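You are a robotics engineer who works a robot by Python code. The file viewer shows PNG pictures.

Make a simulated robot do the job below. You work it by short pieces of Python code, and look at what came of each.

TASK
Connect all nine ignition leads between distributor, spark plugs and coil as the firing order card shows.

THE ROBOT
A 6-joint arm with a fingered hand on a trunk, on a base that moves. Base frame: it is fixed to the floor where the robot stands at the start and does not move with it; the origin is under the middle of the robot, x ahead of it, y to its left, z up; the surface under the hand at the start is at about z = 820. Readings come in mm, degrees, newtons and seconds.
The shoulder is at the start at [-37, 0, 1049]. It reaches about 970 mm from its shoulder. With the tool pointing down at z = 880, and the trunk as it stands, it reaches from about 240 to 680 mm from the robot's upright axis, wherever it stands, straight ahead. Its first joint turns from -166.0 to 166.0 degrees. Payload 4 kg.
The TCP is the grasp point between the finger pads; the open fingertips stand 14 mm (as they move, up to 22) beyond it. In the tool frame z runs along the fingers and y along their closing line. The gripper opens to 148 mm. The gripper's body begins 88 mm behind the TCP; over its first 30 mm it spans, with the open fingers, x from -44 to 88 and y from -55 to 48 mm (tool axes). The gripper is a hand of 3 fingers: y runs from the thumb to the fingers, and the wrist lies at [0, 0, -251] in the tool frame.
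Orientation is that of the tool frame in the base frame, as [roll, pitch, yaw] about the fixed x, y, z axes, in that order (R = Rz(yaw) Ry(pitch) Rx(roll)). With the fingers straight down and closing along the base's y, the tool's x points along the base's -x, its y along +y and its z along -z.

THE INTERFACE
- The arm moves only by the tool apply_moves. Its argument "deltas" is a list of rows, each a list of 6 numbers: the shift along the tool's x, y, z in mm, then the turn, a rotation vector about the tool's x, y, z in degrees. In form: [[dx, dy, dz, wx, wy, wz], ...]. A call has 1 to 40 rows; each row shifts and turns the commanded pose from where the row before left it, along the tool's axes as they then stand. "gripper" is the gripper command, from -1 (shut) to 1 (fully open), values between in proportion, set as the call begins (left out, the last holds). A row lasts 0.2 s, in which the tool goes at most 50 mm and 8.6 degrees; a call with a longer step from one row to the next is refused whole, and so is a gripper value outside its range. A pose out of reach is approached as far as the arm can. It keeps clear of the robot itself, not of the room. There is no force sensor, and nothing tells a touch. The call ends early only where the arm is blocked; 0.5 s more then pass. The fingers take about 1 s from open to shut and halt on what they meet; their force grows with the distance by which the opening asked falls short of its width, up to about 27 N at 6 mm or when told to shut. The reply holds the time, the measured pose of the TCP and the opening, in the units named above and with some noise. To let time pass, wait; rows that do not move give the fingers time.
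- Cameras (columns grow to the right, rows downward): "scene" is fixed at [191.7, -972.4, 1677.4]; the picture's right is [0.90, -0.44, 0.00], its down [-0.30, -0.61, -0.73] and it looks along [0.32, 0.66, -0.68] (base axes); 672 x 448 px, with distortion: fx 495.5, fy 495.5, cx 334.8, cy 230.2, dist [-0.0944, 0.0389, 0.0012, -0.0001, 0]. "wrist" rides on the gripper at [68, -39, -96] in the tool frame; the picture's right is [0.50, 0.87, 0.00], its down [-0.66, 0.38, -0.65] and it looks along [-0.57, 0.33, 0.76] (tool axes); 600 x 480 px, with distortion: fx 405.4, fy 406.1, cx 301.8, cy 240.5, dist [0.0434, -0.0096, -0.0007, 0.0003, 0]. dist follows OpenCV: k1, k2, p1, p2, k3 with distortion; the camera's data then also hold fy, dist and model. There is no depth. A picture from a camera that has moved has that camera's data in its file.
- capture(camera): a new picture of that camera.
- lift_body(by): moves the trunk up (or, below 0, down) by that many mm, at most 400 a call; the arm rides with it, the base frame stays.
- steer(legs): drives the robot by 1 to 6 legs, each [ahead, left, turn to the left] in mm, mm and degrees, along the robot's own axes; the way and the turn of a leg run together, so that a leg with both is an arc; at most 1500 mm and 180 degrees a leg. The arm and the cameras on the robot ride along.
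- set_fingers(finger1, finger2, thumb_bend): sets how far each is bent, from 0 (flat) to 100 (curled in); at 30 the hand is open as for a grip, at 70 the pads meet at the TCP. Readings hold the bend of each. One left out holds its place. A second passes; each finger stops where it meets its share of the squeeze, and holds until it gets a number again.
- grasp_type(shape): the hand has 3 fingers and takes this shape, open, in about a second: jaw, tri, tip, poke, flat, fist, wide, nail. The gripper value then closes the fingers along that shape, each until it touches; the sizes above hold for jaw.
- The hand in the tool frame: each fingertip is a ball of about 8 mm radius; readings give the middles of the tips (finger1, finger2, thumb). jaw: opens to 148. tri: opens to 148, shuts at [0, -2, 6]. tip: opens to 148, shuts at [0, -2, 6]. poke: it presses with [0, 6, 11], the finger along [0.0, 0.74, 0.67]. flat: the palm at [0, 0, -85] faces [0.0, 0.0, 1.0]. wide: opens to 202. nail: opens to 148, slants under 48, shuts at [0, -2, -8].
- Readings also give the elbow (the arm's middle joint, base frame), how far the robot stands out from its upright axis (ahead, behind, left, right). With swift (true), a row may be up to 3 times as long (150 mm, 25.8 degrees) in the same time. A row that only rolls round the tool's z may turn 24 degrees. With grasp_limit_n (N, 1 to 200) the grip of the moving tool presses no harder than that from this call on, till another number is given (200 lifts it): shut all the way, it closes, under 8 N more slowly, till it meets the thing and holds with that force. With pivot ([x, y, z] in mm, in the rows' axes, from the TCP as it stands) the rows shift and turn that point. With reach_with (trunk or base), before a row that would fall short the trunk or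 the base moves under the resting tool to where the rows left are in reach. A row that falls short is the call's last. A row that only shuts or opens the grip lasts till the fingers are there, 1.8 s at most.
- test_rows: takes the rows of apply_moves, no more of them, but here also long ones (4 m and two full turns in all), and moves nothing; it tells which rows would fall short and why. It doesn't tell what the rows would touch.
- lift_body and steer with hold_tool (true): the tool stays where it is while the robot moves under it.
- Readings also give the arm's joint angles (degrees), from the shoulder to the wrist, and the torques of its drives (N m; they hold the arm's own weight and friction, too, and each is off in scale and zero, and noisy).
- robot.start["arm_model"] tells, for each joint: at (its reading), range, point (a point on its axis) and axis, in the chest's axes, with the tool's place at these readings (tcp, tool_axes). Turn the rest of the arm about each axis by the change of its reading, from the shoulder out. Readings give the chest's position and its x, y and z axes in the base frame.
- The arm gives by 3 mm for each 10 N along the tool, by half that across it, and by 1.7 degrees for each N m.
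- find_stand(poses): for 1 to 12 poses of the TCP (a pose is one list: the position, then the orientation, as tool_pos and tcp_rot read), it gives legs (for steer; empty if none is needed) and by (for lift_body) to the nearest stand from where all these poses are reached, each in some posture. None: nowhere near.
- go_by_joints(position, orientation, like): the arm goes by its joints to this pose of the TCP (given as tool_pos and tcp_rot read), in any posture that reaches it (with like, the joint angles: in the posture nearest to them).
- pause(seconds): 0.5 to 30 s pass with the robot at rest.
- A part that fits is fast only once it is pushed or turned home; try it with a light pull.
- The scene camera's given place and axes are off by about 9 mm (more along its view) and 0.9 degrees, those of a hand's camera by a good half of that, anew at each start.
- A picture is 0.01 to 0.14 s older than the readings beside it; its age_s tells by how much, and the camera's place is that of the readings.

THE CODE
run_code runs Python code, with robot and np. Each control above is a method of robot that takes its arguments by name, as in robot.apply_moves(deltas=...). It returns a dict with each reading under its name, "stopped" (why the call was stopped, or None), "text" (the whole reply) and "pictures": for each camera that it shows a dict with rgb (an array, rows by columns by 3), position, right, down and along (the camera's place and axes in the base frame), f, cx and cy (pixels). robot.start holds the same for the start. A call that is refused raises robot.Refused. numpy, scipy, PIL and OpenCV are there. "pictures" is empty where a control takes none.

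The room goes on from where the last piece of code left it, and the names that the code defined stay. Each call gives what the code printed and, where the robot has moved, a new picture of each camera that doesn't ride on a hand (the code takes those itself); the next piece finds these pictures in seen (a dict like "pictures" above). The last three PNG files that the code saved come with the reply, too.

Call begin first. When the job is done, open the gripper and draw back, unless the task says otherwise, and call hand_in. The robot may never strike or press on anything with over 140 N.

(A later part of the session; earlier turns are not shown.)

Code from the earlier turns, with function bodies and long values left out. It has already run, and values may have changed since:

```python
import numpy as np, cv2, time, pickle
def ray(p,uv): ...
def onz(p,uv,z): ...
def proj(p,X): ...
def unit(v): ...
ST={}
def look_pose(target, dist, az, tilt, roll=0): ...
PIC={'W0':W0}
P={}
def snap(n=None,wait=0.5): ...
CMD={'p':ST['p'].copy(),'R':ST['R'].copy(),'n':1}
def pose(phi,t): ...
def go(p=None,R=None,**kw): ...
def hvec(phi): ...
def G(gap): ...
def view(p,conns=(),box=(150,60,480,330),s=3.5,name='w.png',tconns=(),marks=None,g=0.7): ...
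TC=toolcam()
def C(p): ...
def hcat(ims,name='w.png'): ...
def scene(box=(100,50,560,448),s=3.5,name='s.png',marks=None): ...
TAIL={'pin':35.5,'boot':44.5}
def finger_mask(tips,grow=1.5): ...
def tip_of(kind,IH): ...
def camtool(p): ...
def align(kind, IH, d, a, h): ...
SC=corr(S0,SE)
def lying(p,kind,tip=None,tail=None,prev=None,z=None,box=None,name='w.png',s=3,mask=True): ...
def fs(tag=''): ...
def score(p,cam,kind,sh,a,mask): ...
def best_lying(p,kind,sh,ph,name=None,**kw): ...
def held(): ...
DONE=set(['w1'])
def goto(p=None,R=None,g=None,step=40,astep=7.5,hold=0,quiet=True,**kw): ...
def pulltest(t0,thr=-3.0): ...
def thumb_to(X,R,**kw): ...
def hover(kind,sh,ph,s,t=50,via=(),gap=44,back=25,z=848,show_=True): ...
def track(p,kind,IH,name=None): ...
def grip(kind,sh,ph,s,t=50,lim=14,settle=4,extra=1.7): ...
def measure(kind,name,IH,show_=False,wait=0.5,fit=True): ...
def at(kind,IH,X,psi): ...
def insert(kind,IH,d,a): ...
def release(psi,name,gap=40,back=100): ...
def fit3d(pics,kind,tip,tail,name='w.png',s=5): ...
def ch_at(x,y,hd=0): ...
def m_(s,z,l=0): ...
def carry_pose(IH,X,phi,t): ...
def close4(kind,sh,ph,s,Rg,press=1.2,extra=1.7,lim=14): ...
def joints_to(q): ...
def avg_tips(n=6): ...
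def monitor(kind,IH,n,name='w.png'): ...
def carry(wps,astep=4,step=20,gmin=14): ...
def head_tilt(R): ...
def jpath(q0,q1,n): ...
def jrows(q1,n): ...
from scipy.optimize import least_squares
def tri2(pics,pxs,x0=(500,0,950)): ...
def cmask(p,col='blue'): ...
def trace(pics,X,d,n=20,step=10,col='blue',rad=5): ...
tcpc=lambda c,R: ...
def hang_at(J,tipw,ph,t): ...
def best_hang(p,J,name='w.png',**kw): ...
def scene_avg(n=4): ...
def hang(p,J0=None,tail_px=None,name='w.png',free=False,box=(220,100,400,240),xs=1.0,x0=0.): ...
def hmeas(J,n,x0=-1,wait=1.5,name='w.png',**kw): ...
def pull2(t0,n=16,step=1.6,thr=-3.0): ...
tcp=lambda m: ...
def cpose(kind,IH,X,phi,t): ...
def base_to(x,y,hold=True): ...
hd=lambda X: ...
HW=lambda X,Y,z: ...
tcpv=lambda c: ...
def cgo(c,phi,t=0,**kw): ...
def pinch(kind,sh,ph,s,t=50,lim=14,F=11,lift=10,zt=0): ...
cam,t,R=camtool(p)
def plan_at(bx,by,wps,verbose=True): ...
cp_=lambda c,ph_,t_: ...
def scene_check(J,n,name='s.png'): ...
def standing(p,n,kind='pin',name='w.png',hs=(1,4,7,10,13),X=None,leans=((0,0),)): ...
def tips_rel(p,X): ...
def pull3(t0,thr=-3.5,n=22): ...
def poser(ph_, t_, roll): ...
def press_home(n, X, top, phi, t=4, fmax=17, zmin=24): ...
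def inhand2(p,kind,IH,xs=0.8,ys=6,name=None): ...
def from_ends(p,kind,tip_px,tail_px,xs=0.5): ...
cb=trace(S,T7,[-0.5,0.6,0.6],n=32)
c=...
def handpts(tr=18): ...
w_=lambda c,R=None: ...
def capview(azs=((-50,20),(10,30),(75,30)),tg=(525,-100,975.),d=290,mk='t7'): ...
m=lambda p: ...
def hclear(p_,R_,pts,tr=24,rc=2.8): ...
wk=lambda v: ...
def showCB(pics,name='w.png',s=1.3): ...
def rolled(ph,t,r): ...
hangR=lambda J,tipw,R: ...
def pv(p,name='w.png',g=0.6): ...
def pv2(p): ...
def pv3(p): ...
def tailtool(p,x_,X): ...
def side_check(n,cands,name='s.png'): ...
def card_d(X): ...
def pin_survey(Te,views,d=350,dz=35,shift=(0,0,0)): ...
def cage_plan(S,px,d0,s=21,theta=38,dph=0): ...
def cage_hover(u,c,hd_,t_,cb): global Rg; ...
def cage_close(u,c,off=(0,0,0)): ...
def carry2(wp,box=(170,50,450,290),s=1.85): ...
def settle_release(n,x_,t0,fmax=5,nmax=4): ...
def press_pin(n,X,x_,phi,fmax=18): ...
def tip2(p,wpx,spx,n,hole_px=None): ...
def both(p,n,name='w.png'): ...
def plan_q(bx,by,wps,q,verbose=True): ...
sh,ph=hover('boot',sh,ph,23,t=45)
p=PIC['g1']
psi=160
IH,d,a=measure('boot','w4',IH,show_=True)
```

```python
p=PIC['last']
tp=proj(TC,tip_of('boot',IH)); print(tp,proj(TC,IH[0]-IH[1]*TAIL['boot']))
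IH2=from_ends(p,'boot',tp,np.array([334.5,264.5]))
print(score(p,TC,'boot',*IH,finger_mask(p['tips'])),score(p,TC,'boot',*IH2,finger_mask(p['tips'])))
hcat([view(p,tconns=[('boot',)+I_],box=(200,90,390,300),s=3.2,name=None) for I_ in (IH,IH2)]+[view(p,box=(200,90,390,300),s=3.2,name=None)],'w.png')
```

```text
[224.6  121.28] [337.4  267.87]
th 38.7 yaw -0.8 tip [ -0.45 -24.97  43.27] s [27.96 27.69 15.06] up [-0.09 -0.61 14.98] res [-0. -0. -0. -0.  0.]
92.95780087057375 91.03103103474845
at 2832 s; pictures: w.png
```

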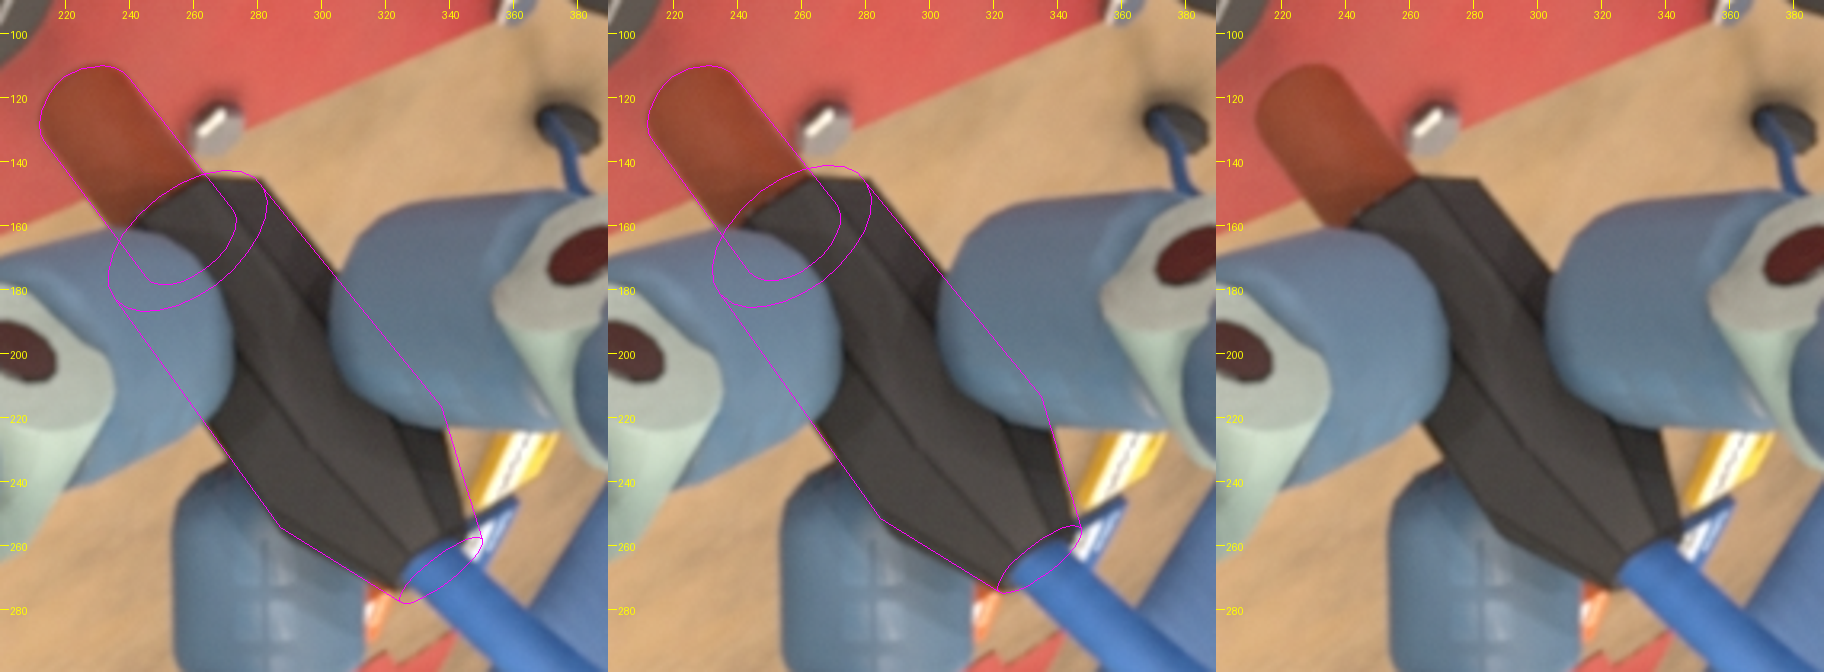

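```python
IH=((IH[0]+IH2[0])/2,unit(IH[1]+IH2[1]))
IH,d,a=measure('boot','w4',IH,fit=False)
align('boot',IH,d,a,9)
IH,d,a=measure('boot','w4',IH,show_=True,fit=False)
s=scene((225,215,305,295),9,'s.png')
```

```text
rings [('w4', np.float64(6.74))] off [-1.38 -1.39 -0.5 ] rms 0.28
tip-socket [ 4.74 -0.57 19.04] tilt [ 1.98 -1.22]
rings [('w4', np.float64(6.7))] off [-1.1  -1.3  -0.87] rms 0.34
tip-socket [-0.67  0.15  9.75] tilt [0.05 0.11]
at 2834 s; pictures: scene, w.png, s.png
```

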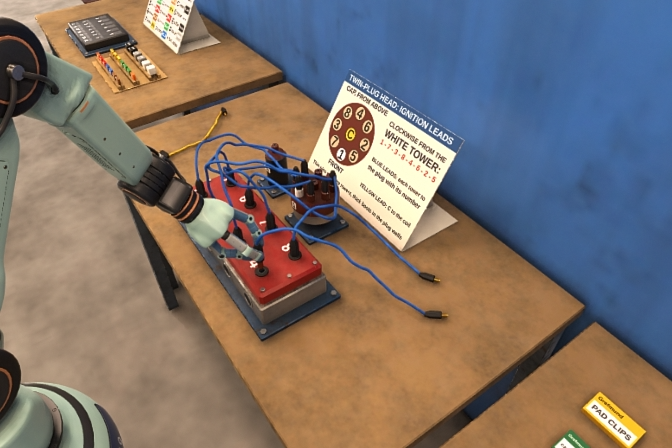

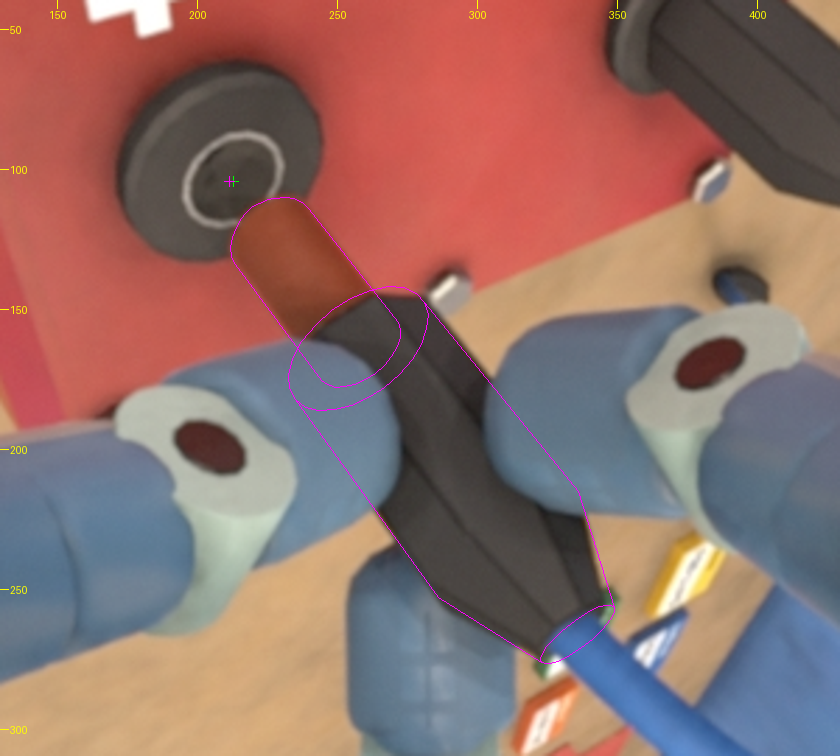

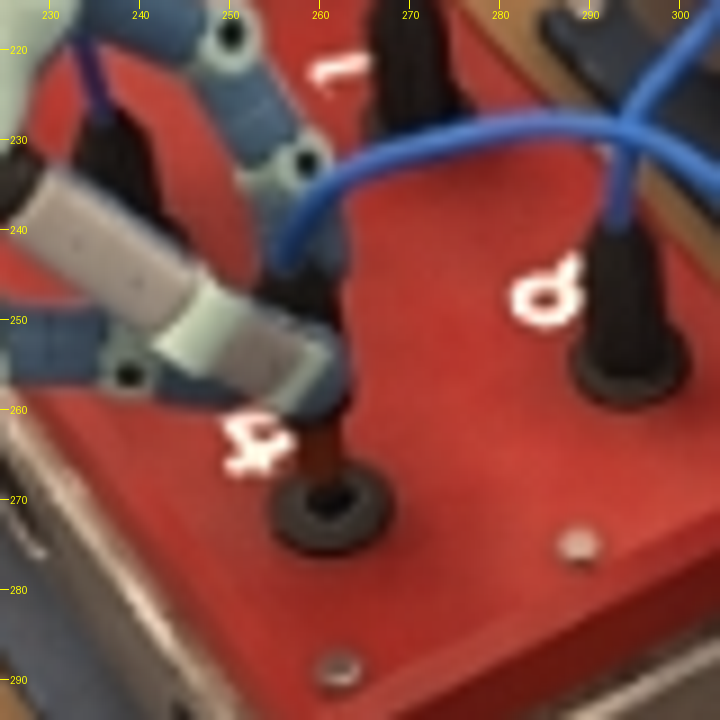

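```python
ok,h,t0=insert('boot',IH,d,a); print(ok,h)
if ok: pulltest(t0)
p=snap('ins',0.5); view(p,box=(130,40,430,310),s=2.8,name='w.png')
```

```text
2.1:(0,-0,-0.1) 0.6:(-0,-0,0.1) -0.9:(-0,0,-0.1) -2.4:(-0,0,-0.2) -3.9:(-0,0,0.1) -5.4:(-1,0,0.6) -6.9:(0,0,2.0) -8.4:(2,0,2.3)
-9.9:(-1,1,3.7) -11.4:(0,1,2.7) -12.9:(1,-0,1.6) -14.4:(1,0,2.5) -15.9:(2,-0,4.1) -17.4:(1,0,6.3) -18.9:(2,-0,8.0) -20.4:(1,-0,10.0) -21.9:(-0,0,9.4) -23.4:(-0,1,8.8) -24.9:(1,0,8.6) -26.4:(2,-1,7.2) -27.9:(2,-1,11.7) -29.4:(2,-0,12.9) -30.9:(1,0,18.1)
 21.7 [66.0, 66.0, 66.0] [[15.6, 10.0, 4.7], [-14.0, 10.5, 3.9], [0.0, -10.9, 3.0]]
True -30.9
pull 12.9 10.5 7.1 5.0 1.9 -1.5 -1.2 -3.8
press 14.6
at 2855 s; pictures: scene, w.png
```

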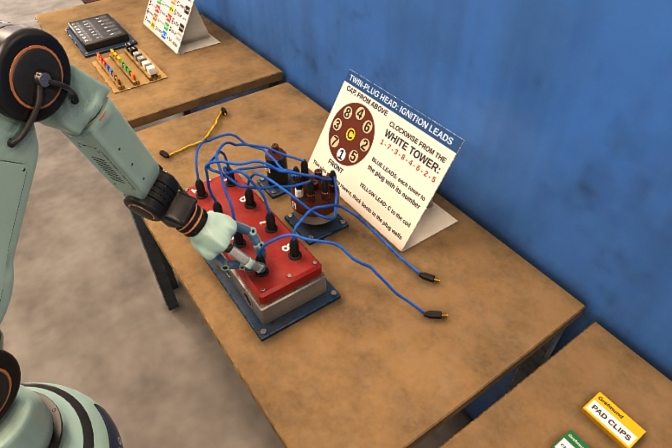

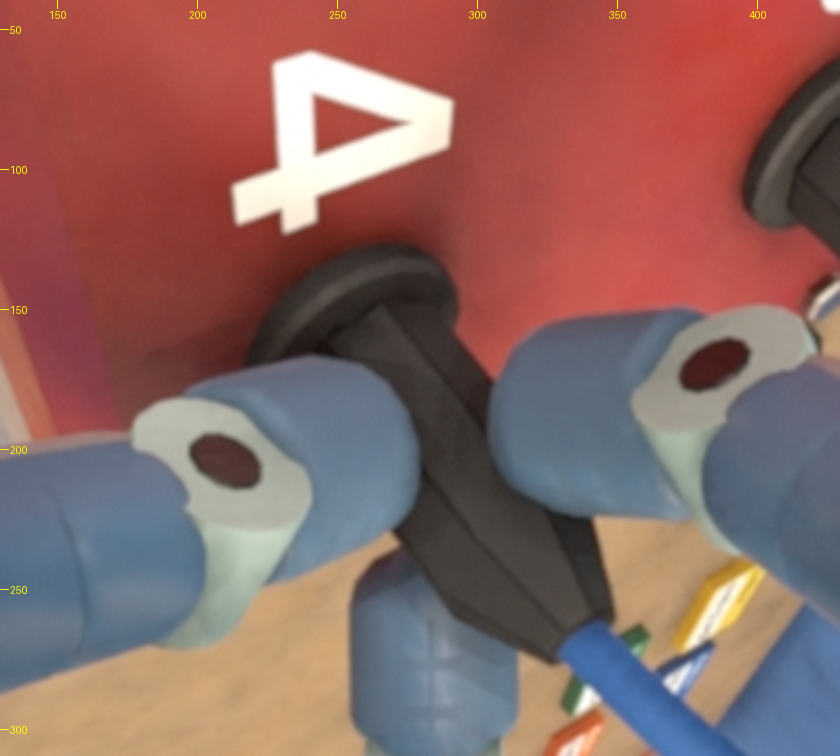

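```python
goto(g=G(36),hold=3,grasp_limit_n=200); goto(CMD['p']+hvec(psi)*22+[0,0,16],step=8); go(CMD['p']+hvec(180)*45+[0,0,22],step=12); DONE.add('w4')
p=snap('rel',0.5); view(p,box=(100,0,500,330),s=2.2,name='w.png')
go(CMD['p']+[0,-70,50],step=15); go(CMD['p']+[30,-60,110],step=20)
s=scene((150,100,550,380),2.8,'s.png'); print(CMD['p'],ST['r']['joint angles'])
```

```text
[ 303.89 -424.39 1148.65] [-31.1, -7.3, 0.0, 134.8, -60.1, 36.7, 96.9]
at 2863 s; pictures: scene, w.png, s.png
```

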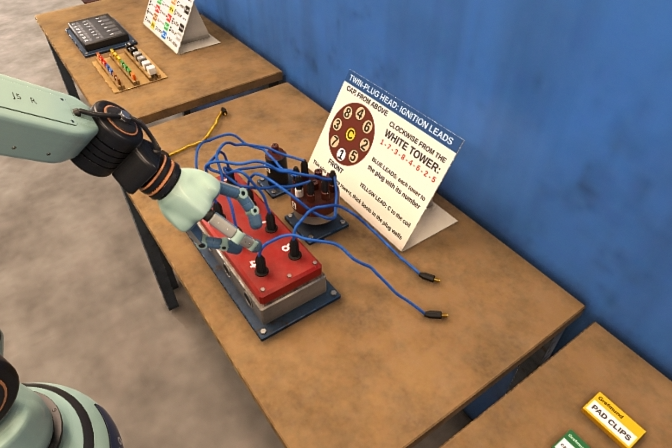

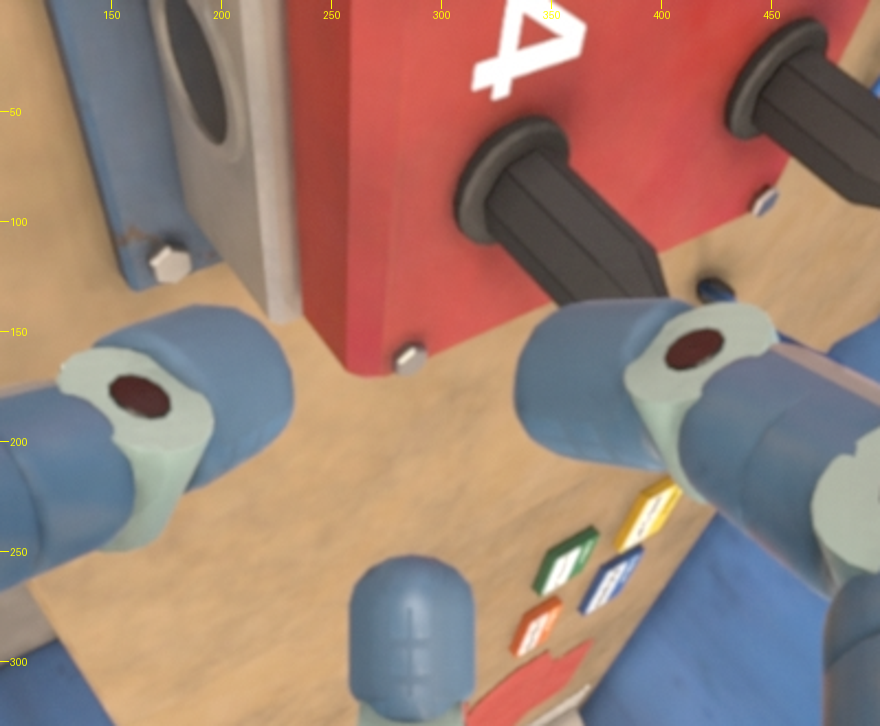

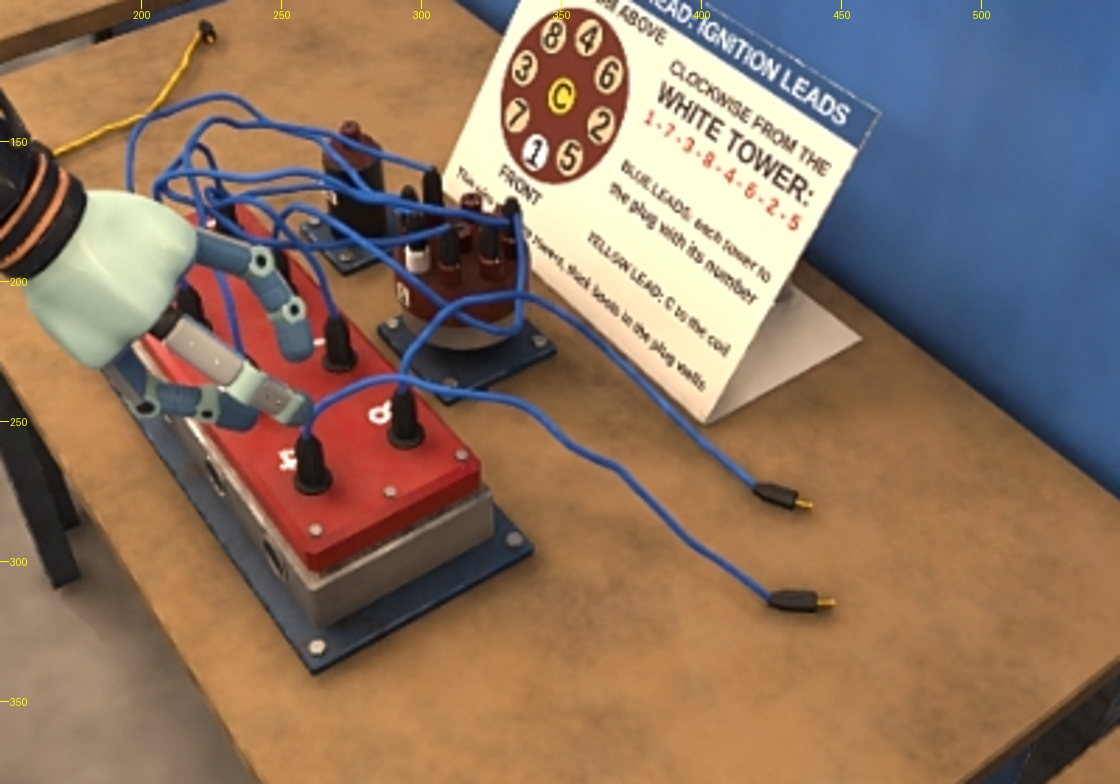

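```python
A_=np.array([690,-306,820.]);B_=np.array([622,112,820.]);e1=unit(B_-A_);nb=np.array([e1[1],-e1[0],0]);e2=nb*np.sin(np.radians(30))+np.array([0,0,np.cos(np.radians(30))])
r=least_squares(lambda s:proj(SC,A_+e2*s[0])-np.array([464,141]),[250.]);print('card height',r.x,r.fun,A_+e2*r.x[0])
CH=r.x[0]
def card_dist(X):
    v=X-A_; Q=A_+e1*np.clip(v@e1,0,np.linalg.norm(B_-A_))+e2*np.clip(v@e2,0,CH); return np.linalg.norm(X-Q)
def card_clear(p_,R_,tr=24): return min(card_dist(p_+R_@x)-r for x,r in handpts(tr))
Te=onz(SC,(424,313.5),829); Te8=onz(SC,(419,274),829); print(Te,Te8)
W=[look_pose(Te+[-15,12,25],330,az,t_) for az,t_ in [(265,30),(200,30),(140,22)]]
for w in W: print(w[0],'card %.0f'%card_clear(*w,tr=68))
q=ST['r']['joint angles']
for b in [(30,-200),(40,-260),(30,-150)]:
    plan_q(*b,[(np.array([b[0]+450,b[1]-80,1230.]),pose(150,-10))]+W,q)
```

```text
card height [308.59] [-0.56 -0.32] [ 842.29 -281.22 1087.25]
[ 640.55 -488.86  829.  ] [ 691.95 -388.9   829.  ]
[ 634.63 -371.2  1030.77] card 96
[ 725.15 -440.44 1030.77] card 90
[ 687.25 -528.43 1043.81] card 207
(30, -200) margin 26 jump 7 q5 53 98/-3/65/22 61/12/70/10 28/9/76/77 54/-3/53/137
(40, -260) margin 29 jump 6 q5 48 98/-3/65/22 71/12/65/14 48/8/65/80 66/-6/48/143
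(30, -150) margin -999 jump 15 q5 58 98/-3/65/22 54/12/75/7 -1/9/91/75 43/-1/58/132
at 2863 s; pictures: none, as the robot has not moved
```

```python
go(np.array([380,-560,1240.]),pose(150,-10),astep=5,step=25)
base_to(40,-240,hold=False)
S=pin_survey(Te,[(265,30),(200,30),(140,22)],d=330,dz=25,shift=(-15,12,0))
print(ST['r']['joint angles'])
```

```text
base [34.3, -244.4, -0.3] None gap 36.3
[21.3, 44.9, 0.0, 63.8, -5.6, 49.6, 141.5]
at 2878 s; pictures: scene, w.png
```

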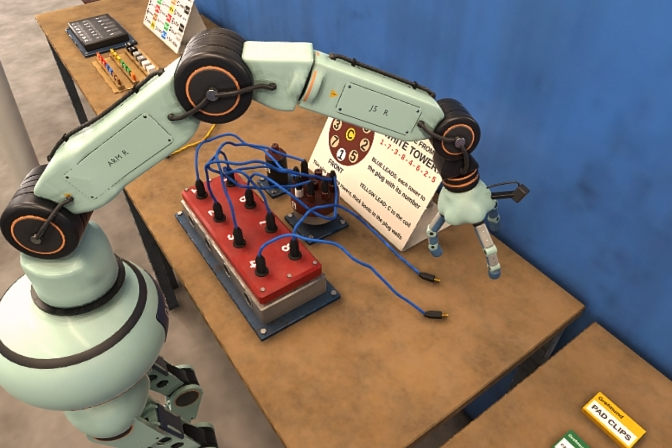

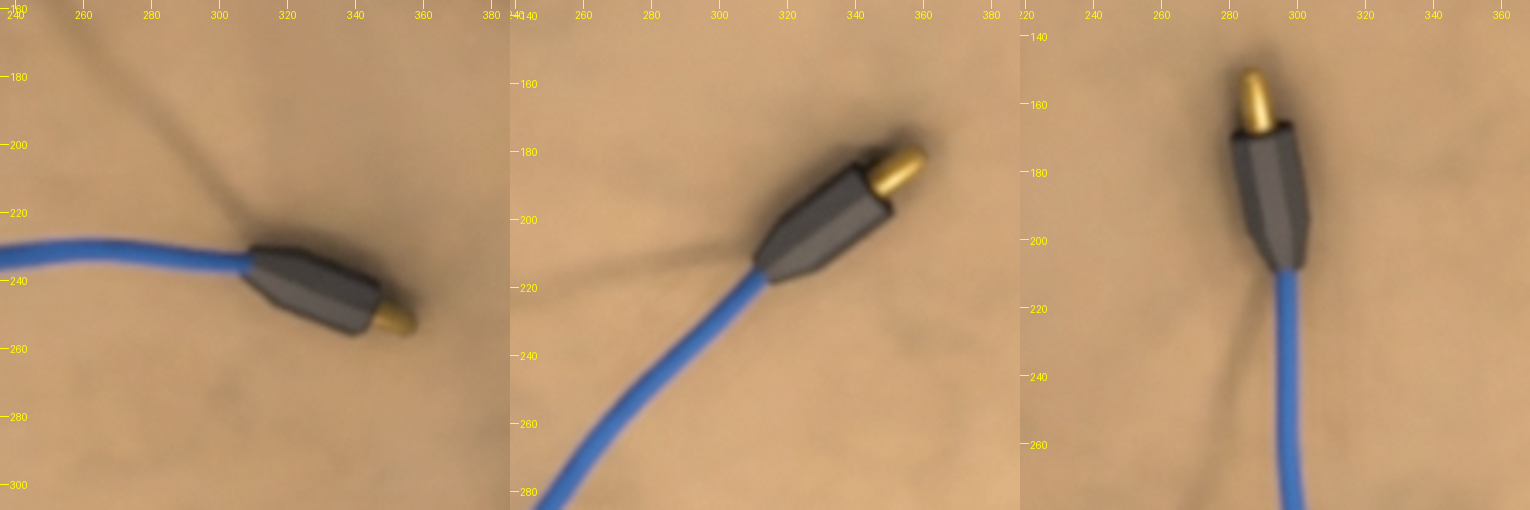

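```python
T,cb,u,c,hd,t=cage_plan(S,[(308,235),(313,215.5),(297,208)],(-0.7,0.5,0.5))
print(np.round(cb[:8],1))
hcat([view(s_,box=(100,100,420,420),s=1.7,name=None,marks=[tuple(proj(C(s_),x)) for x in cb]) for s_ in S],'w.png')
q=ST['r']['joint angles']
for b in [(34,-244),(25,-150),(15,-100)]:
  for h_ in (-30,-20,-10):
    print(h_,end=' ');plan_q(*b,[cp_(c+[0,0,120],h_,t),cp_(c,h_,t)],q)
```

```text
Traceback (most recent call last):
  File "code368", line 1, in <module>
    T,cb,u,c,hd,t=cage_plan(S,[(308,235),(313,215.5),(297,208)],(-0.7,0.5,0.5))
                  ~~~~~~~~~^^^^^^^^^^^^^^^^^^^^^^^^^^^^^^^^^^^^^^^^^^^^^^^^^^^^
  File "code315", line 2, in cage_plan
    T,e=tri2(S,px); cb=trace(S,T,d0,n=14); u=unit(cb[1]-cb[4]); hd_=np.degrees(np.arctan2(u[1],u[0])); el=np.degrees(np.arcsin(-u[2]))
                                                  ~~^^^
IndexError: index 1 is out of bounds for axis 0 with size 1
at 2878 s; pictures: none, as the robot has not moved
```

```python
T,e=tri2(S,[(308,235),(313,215.5),(297,208)]); print(T,e)
print([cmask(s_,'blue').sum() for s_ in S]); print(S[2]['rgb'][240,297],S[0]['rgb'][231,270])
d0=unit(np.array([-0.7,0.5,0.5]))
hcat([view(s_,box=(200,130,400,330),s=2.6,name=None,marks=[tuple(proj(C(s_),T+d0*k)) for k in (0,10,20,30)]) for s_ in S],'w.png')
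```

```text
[-1.01e+09  8.33e+08 -9.53e+08] 424.0
[np.int64(3409), np.int64(7907), np.int64(2596)]
[ 40  81 157] [ 26  60 121]
at 2878 s; pictures: w.png
```

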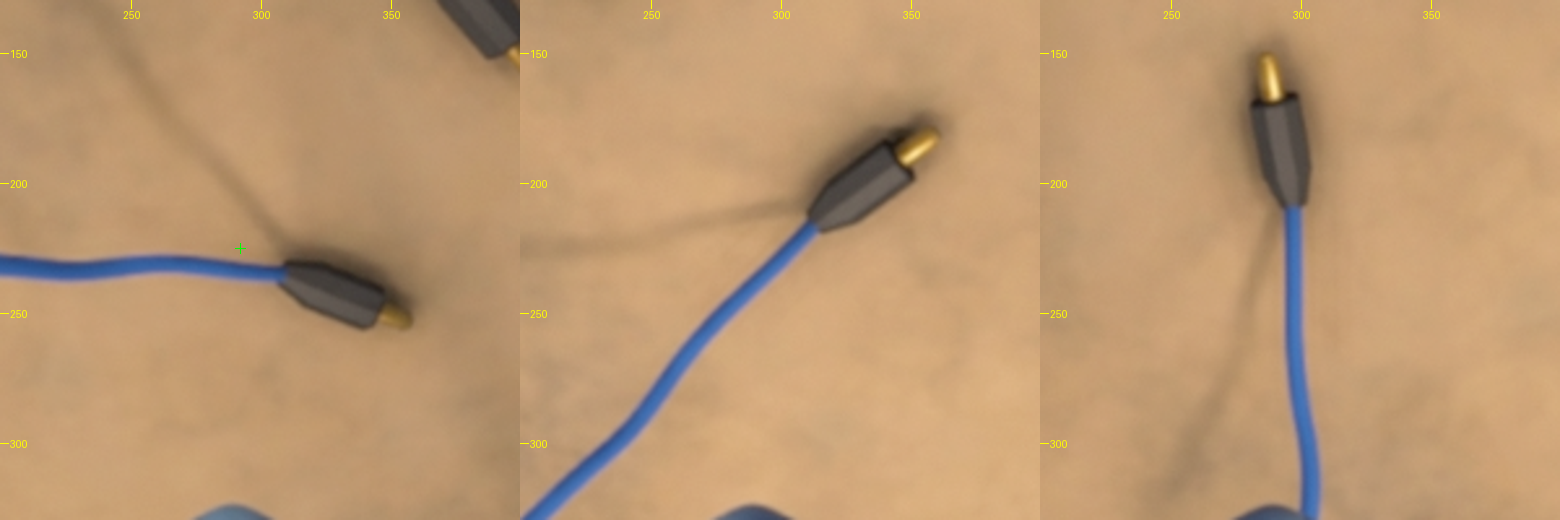

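```python
def tri2(pics,pxs,x0=None):
    A=np.zeros((3,3));b=np.zeros(3)
    for p,q in zip(pics,pxs):
        if q is None: continue
        o,d=ray(C(p),q); d=unit(d); M=np.eye(3)-np.outer(d,d); A+=M; b+=M@o
    r=least_squares(lambda X:np.concatenate([proj(C(p),X)-np.array(q) for p,q in zip(pics,pxs) if q is not None]),np.linalg.solve(A,b)); return r.x,np.round(np.abs(r.fun).max(),1)
T,cb,u,c,hd,t=cage_plan(S,[(308,235),(313,215.5),(297,208)],(-0.7,0.5,0.5))
print(np.round(cb[:8],1))
hcat([view(s_,box=(100,100,420,420),s=1.7,name=None,marks=[tuple(proj(C(s_),x)) for x in cb]) for s_ in S],'w.png')
q=ST['r']['joint angles']
for b in [(34,-244),(25,-150),(15,-100)]:
  for h_ in (-30,-20,-10):
    print(h_,end=' ');plan_q(*b,[cp_(c+[0,0,120],h_,t),cp_(c,h_,t)],q)
```

```text
tail [ 637.73 -489.21  831.64] 0.6 u [ 0.62 -0.5  -0.61] heading -39 elev 37 t 15 c [ 625.26 -479.1   845.62]
[(638, -489, 832), (626, -480, 845), (613, -470, 857), (600, -461, 869), (588, -454, 883), (576, -445, 897), (567, -434, 912), (559, -425, 927)]
[[ 637.7 -489.2  831.6]
 [ 631.9 -484.7  838.8]
 [ 625.9 -479.6  845. ]
 [ 619.8 -474.7  851.2]
 [ 613.4 -469.6  857. ]
 [ 606.8 -465.   863. ]
 [ 600.4 -460.8  869.5]
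 [ 594.3 -457.   876.5]]
-30 (34, -244) margin -20 jump 3 q5 24 85/-1/35/190 85/-2/24/191
-20 (34, -244) margin -4 jump 3 q5 24 86/3/35/175 85/4/23/174
-10 (34, -244) margin 11 jump 3 q5 25 85/8/36/160 85/11/24/157
-30 (25, -150) margin -8 jump 3 q5 32 72/2/42/180 71/3/31/179
-20 (25, -150) margin 6 jump 3 q5 32 72/6/42/166 71/8/32/164
-10 (25, -150) margin 19 jump 3 q5 34 71/10/44/152 70/13/33/149
-30 (15, -100) margin -4 jump 3 q5 38 60/3/48/176 59/4/38/175
-20 (15, -100) margin 9 jump 3 q5 39 60/7/48/163 59/8/38/161
-10 (15, -100) margin 22 jump 3 q5 41 58/10/50/150 57/12/40/148
at 2878 s; pictures: w.png
```

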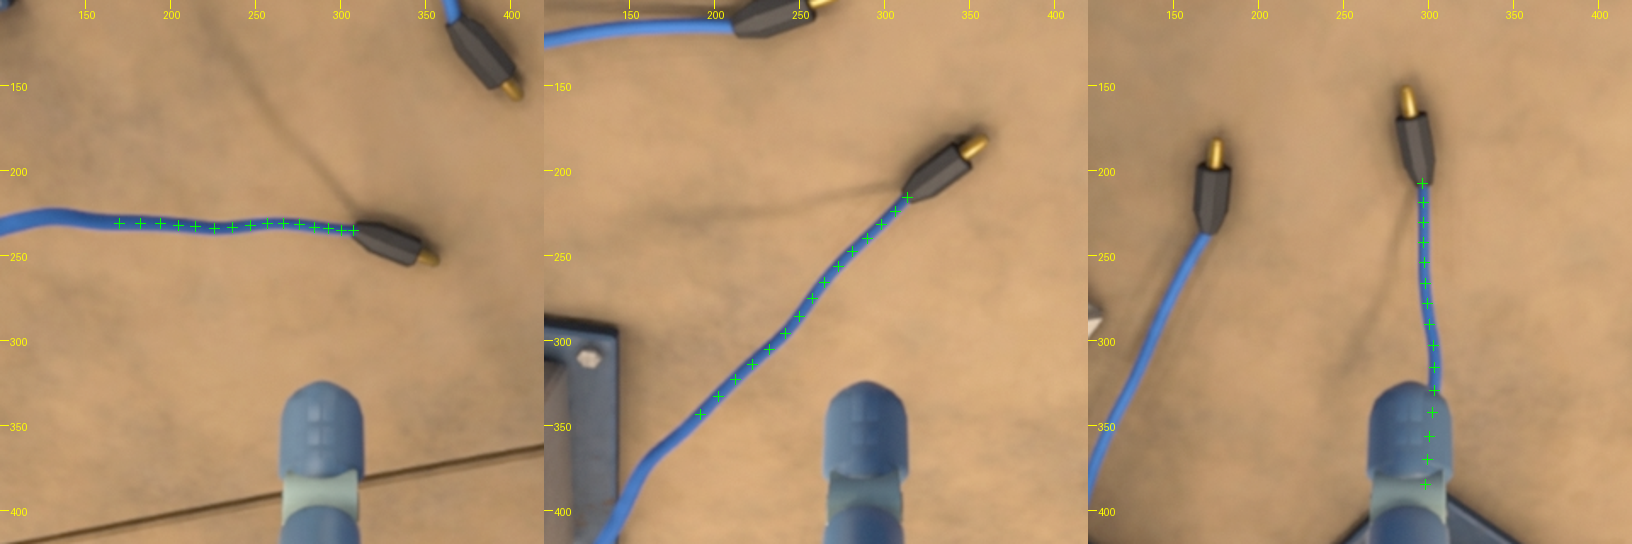

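```python
go(*cp_(np.array([600,-520,1060.]),0,15),astep=5,step=20,g=G(30))
base_to(22,-140,hold=True)
pA=cage_hover(u,c,-21,15,cb); print(ST['r']['joint angles'])
```

```text
base [23.2, -140.5, -0.2] None gap 29.3
path: margin 5 jump 8 min|q5| 41 end [ 30.  43.   0.  78.   7.  41. 167.]
path: margin 5 jump 3 min|q5| 32 end [ 29.  51.   0.  79.   8.  32. 166.]
path: margin 7 jump 2 min|q5| 30 end [ 29.  55.   0.  76.   8.  30. 165.]
path: margin 7 jump 3 min|q5| 31 end [ 29.  59.   0.  71.   8.  32. 165.]
[ 0.25 -0.57  0.78] [194, 157, 144, 140] [59, 9, 5, 6]
[29.3, 55.4, 0.0, 75.9, 8.6, 30.1, 164.9]
at 2889 s; pictures: scene, w.png
```

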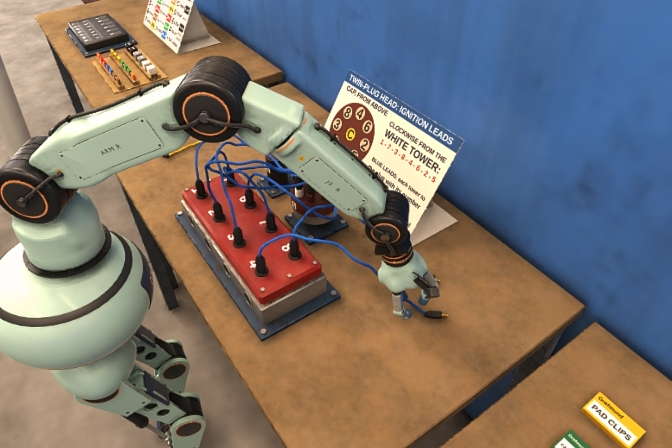

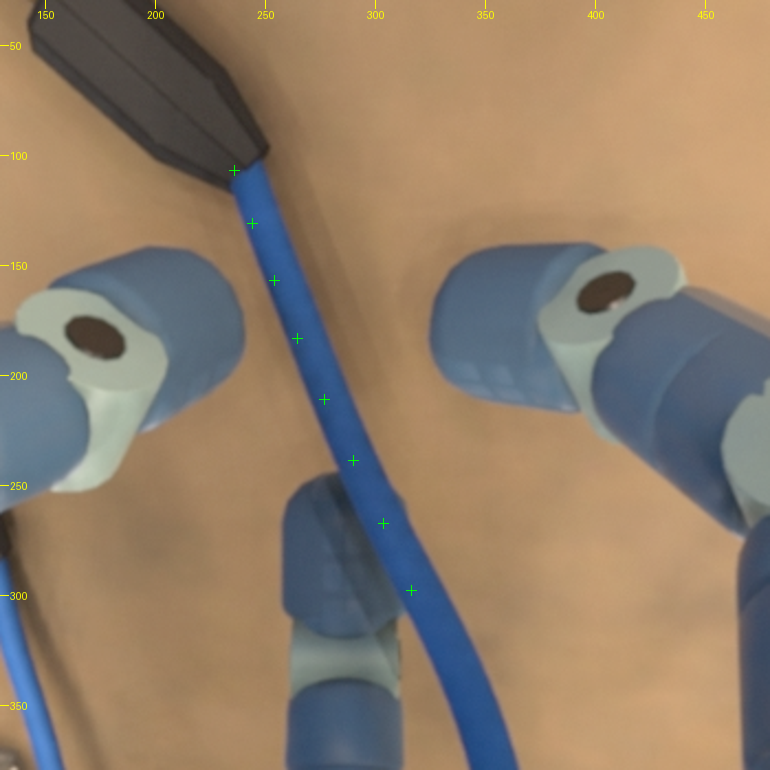

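```python
cage_close(u,c,(0.7,1.1,0))
s=scene((300,180,520,380),4,'s.png')
```

```text
0.1 [68.0, 68.0, 70.0] [[9.1, 6.1, 8.1], [-9.4, 5.1, 6.8], [-0.2, -8.2, 8.2]]
 0.1 [68.0, 69.0, 70.0] [[9.2, 4.0, 8.4], [-7.9, 4.3, 7.1], [0.8, -8.7, 8.0]]
at 2900 s; pictures: scene, w.png, s.png
```

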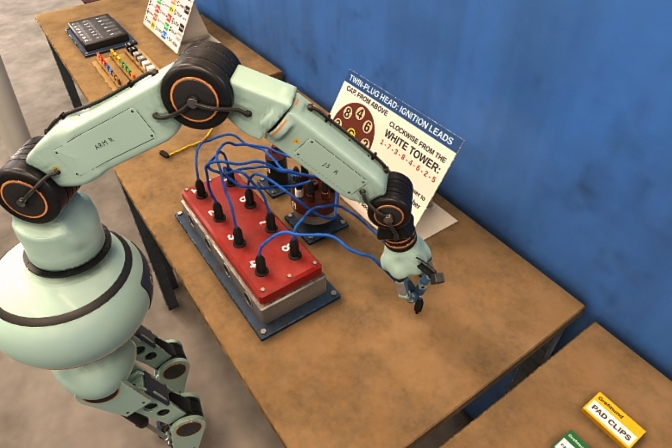

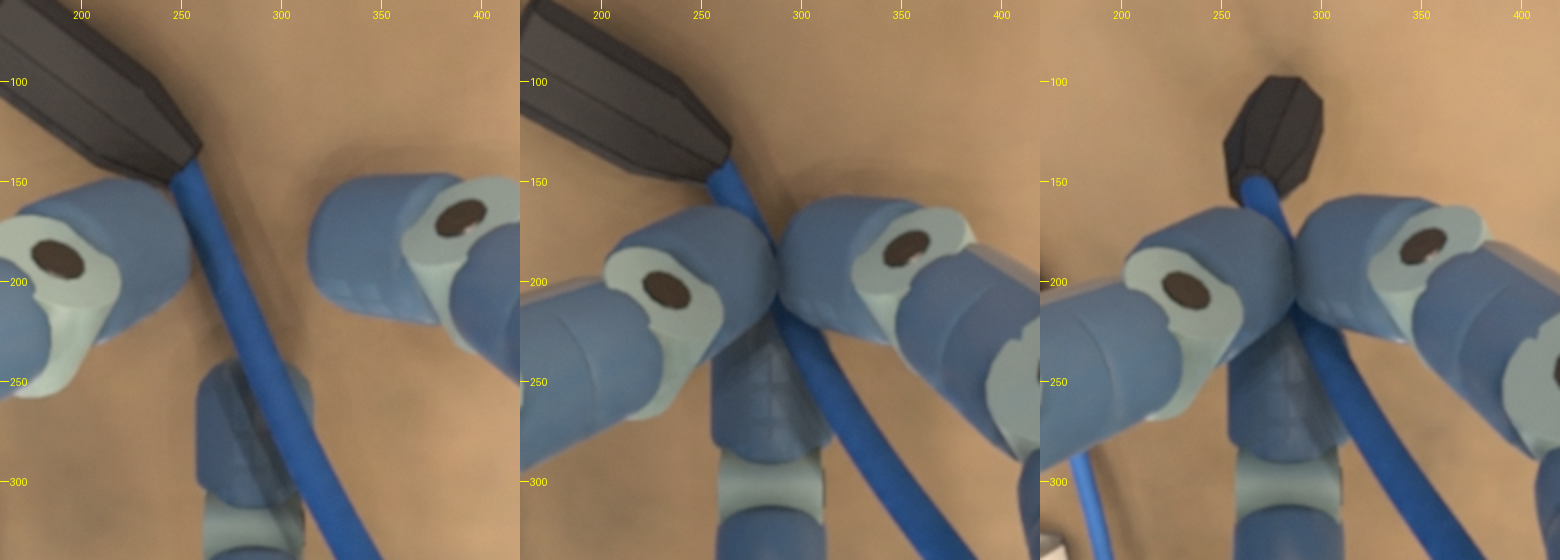

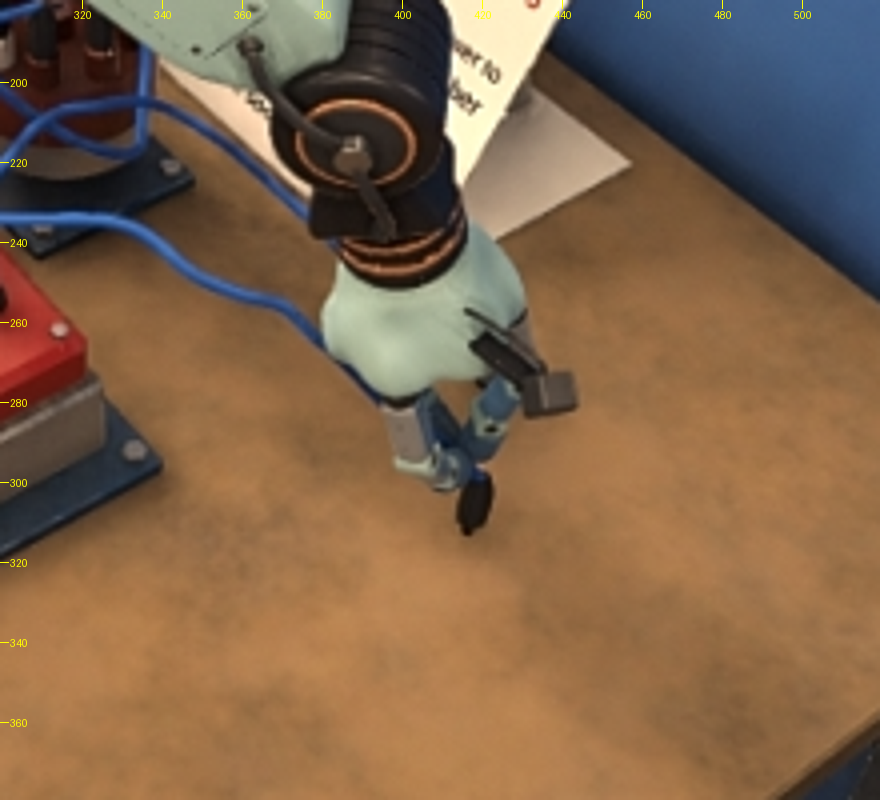

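```python
carry2([cp_((600,-450,1000),-12,15),cp_((590,-400,1075),5,16),cp_((600,-300,1095),38,18),cp_((606,-210,1095),65,18),cp_((598,-140,1085),85,18)],box=(200,60,460,300),s=2.3)
p=snap('b',1.0); fs(); view(p,box=(100,0,500,380),s=2.2,name='w.png')
```

```text
path: margin 9 jump 3 min|q5| 36 end [ 30.  40.   0.  80.  10.  42. 156.]
path: margin 22 jump 6 min|q5| 44 end [ 28.  31.   0.  84.  14.  49. 139.]
path: margin 39 jump 5 min|q5| 50 end [ 22.  28.   0.  84.  21.  56. 109.]
path: margin 52 jump 4 min|q5| 57 end [14. 30.  0. 81. 21. 63. 91.]
path: margin 49 jump 3 min|q5| 64 end [ 8. 31.  0. 80. 20. 66. 79.]
 0.1 [69.0, 70.0, 70.0] [[9.0, 4.1, 7.5], [-7.4, 1.0, 6.4], [-0.1, -7.9, 7.5]]
at 2919 s; pictures: scene, s.png, w.png
```

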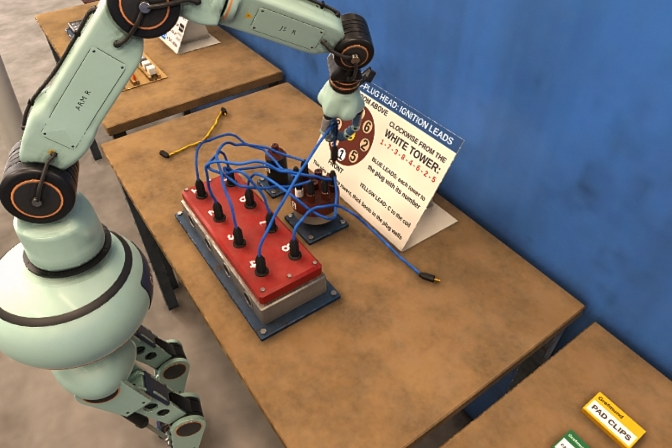

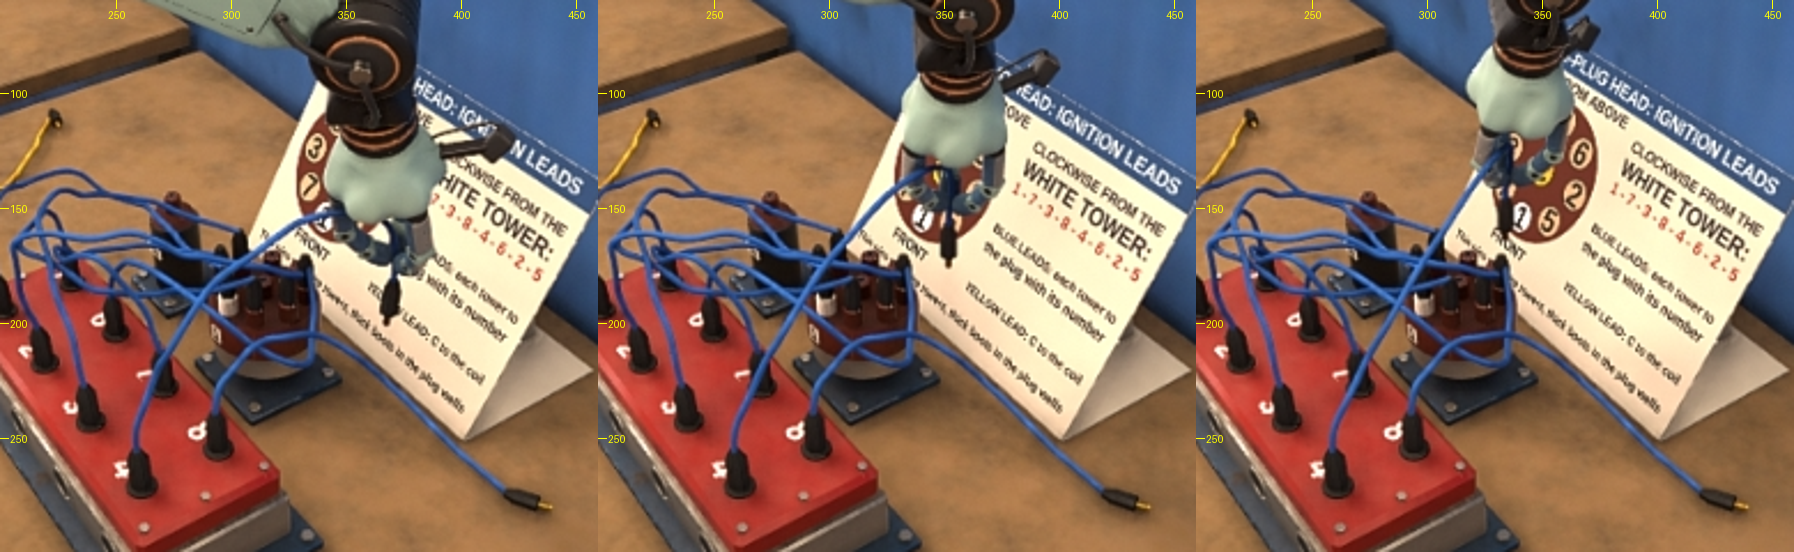

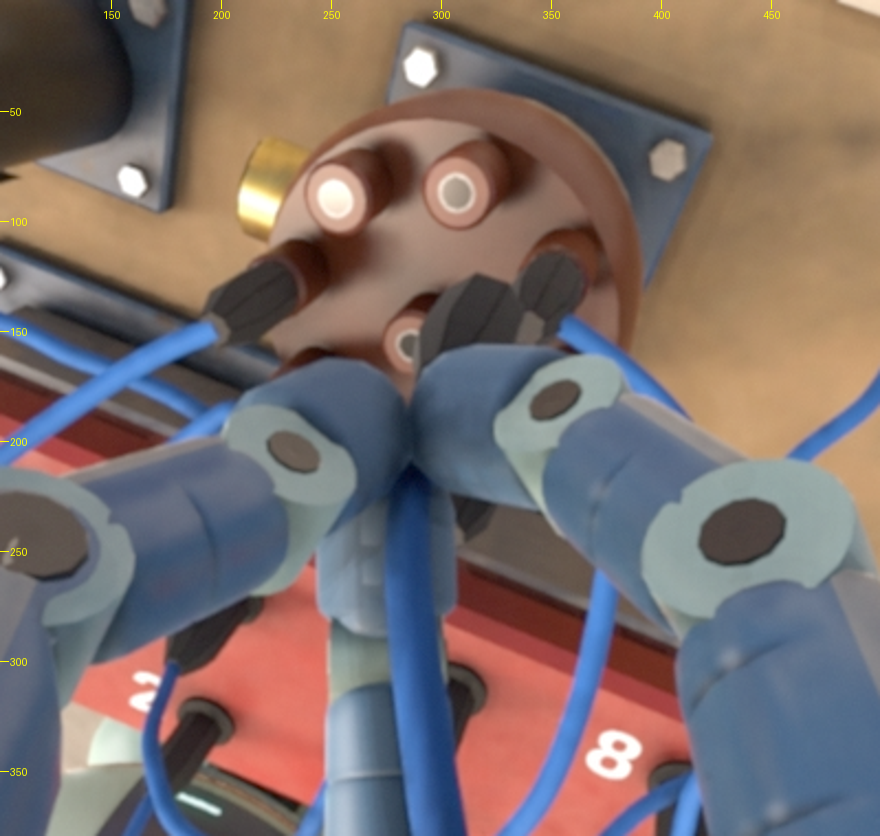

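```python
J=np.array([1.8,-0.6,26.]); R=rolled(88,2,7); n='t4'
go(*hangR(J,P[n]+[0,0,45],R),step=6,astep=2); go(*hangR(J,P[n]+[0,0,16],R),step=5,astep=2)
J,d=hmeas(J,n,1.8); print(J); scene_check(J,n)
```

```text
hang J [ 1.85  2.19 20.74] ang [-0.    0.01] res 0.28 n 67 score 45 tip world [ 590.84 -117.16  977.63]
rings [('t8', np.float64(4.35)), ('t4', np.float64(4.31))] off [ 0.2  -0.17  0.37] rms 0.19
tip-socket [-2.5  -4.39 20.13]
[ 1.85  2.19 20.74]
at 2927 s; pictures: scene, w.png, s.png
```

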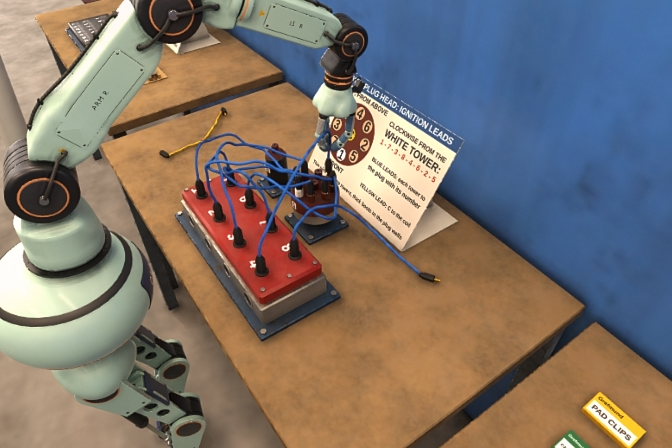

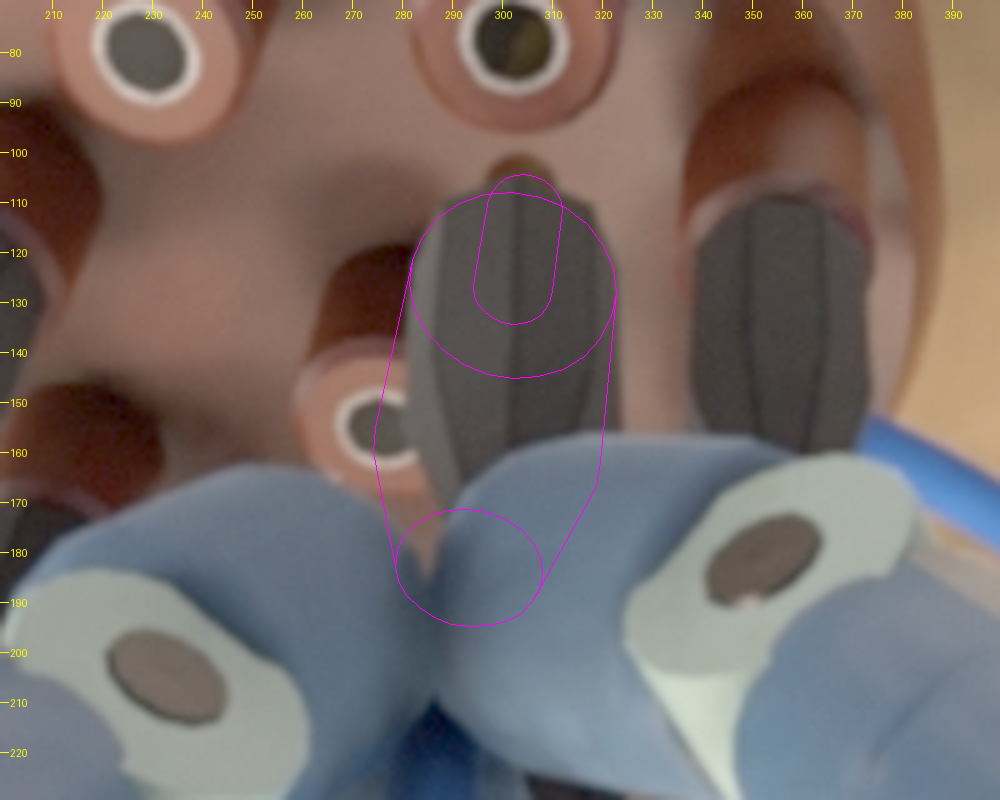

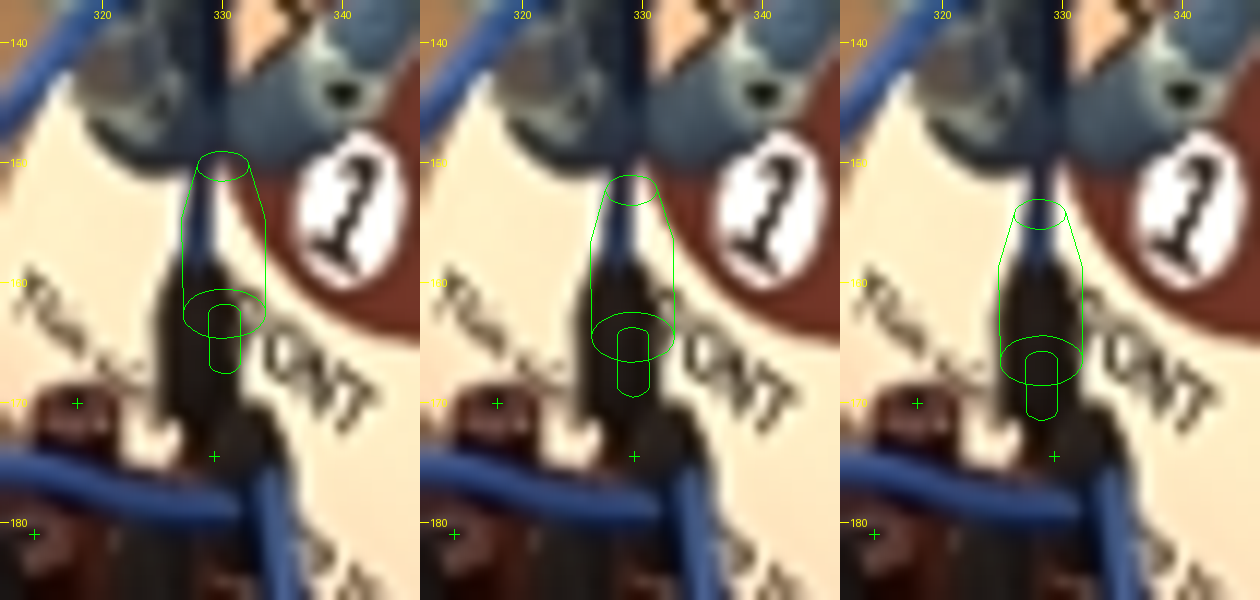

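```python
p=PIC['hang']; cam,t_,R_=camtool(p)
SC2=dict(SC); SC2['cx']=SC['cx']+0.6; SC2['cy']=SC['cy']-0.6
tipm=t_+R_@J-[0,0,48.6]; print(proj(cam,tipm),proj(SC2,t_+R_@J))
r=least_squares(lambda Y:np.r_[proj(cam,Y-[0,0,48.6])-(proj(cam,tipm)+[-0.7,-4.0]),(proj(SC2,Y)-[327.9,158.8])*2.5],t_+R_@J); print(r.x,r.fun,R_.T@(r.x-t_))
J=R_.T@(r.x-t_)
J,d=hmeas(J,n,J[0],wait=0.5); scene_check(J,n)
```

```text
[304.71 110.21] [329.12 152.36]
[ 585.01 -118.96 1011.51] [ 0.74 -0.36 -1.63 -0.59] [-2.01  4.7  35.99]
hang J [-1.95  6.72 32.5 ] ang [-0.    0.01] res 0.31 n 67 score 43 tip world [ 585.42 -121.1   966.3 ]
rings [('t8', np.float64(4.34)), ('t4', np.float64(4.31)), ('tC', np.float64(4.36))] off [ 0.26 -0.16  0.51] rms 0.24
tip-socket [-7.98 -8.34  8.66]
at 2927 s; pictures: scene, w.png, s.png
```

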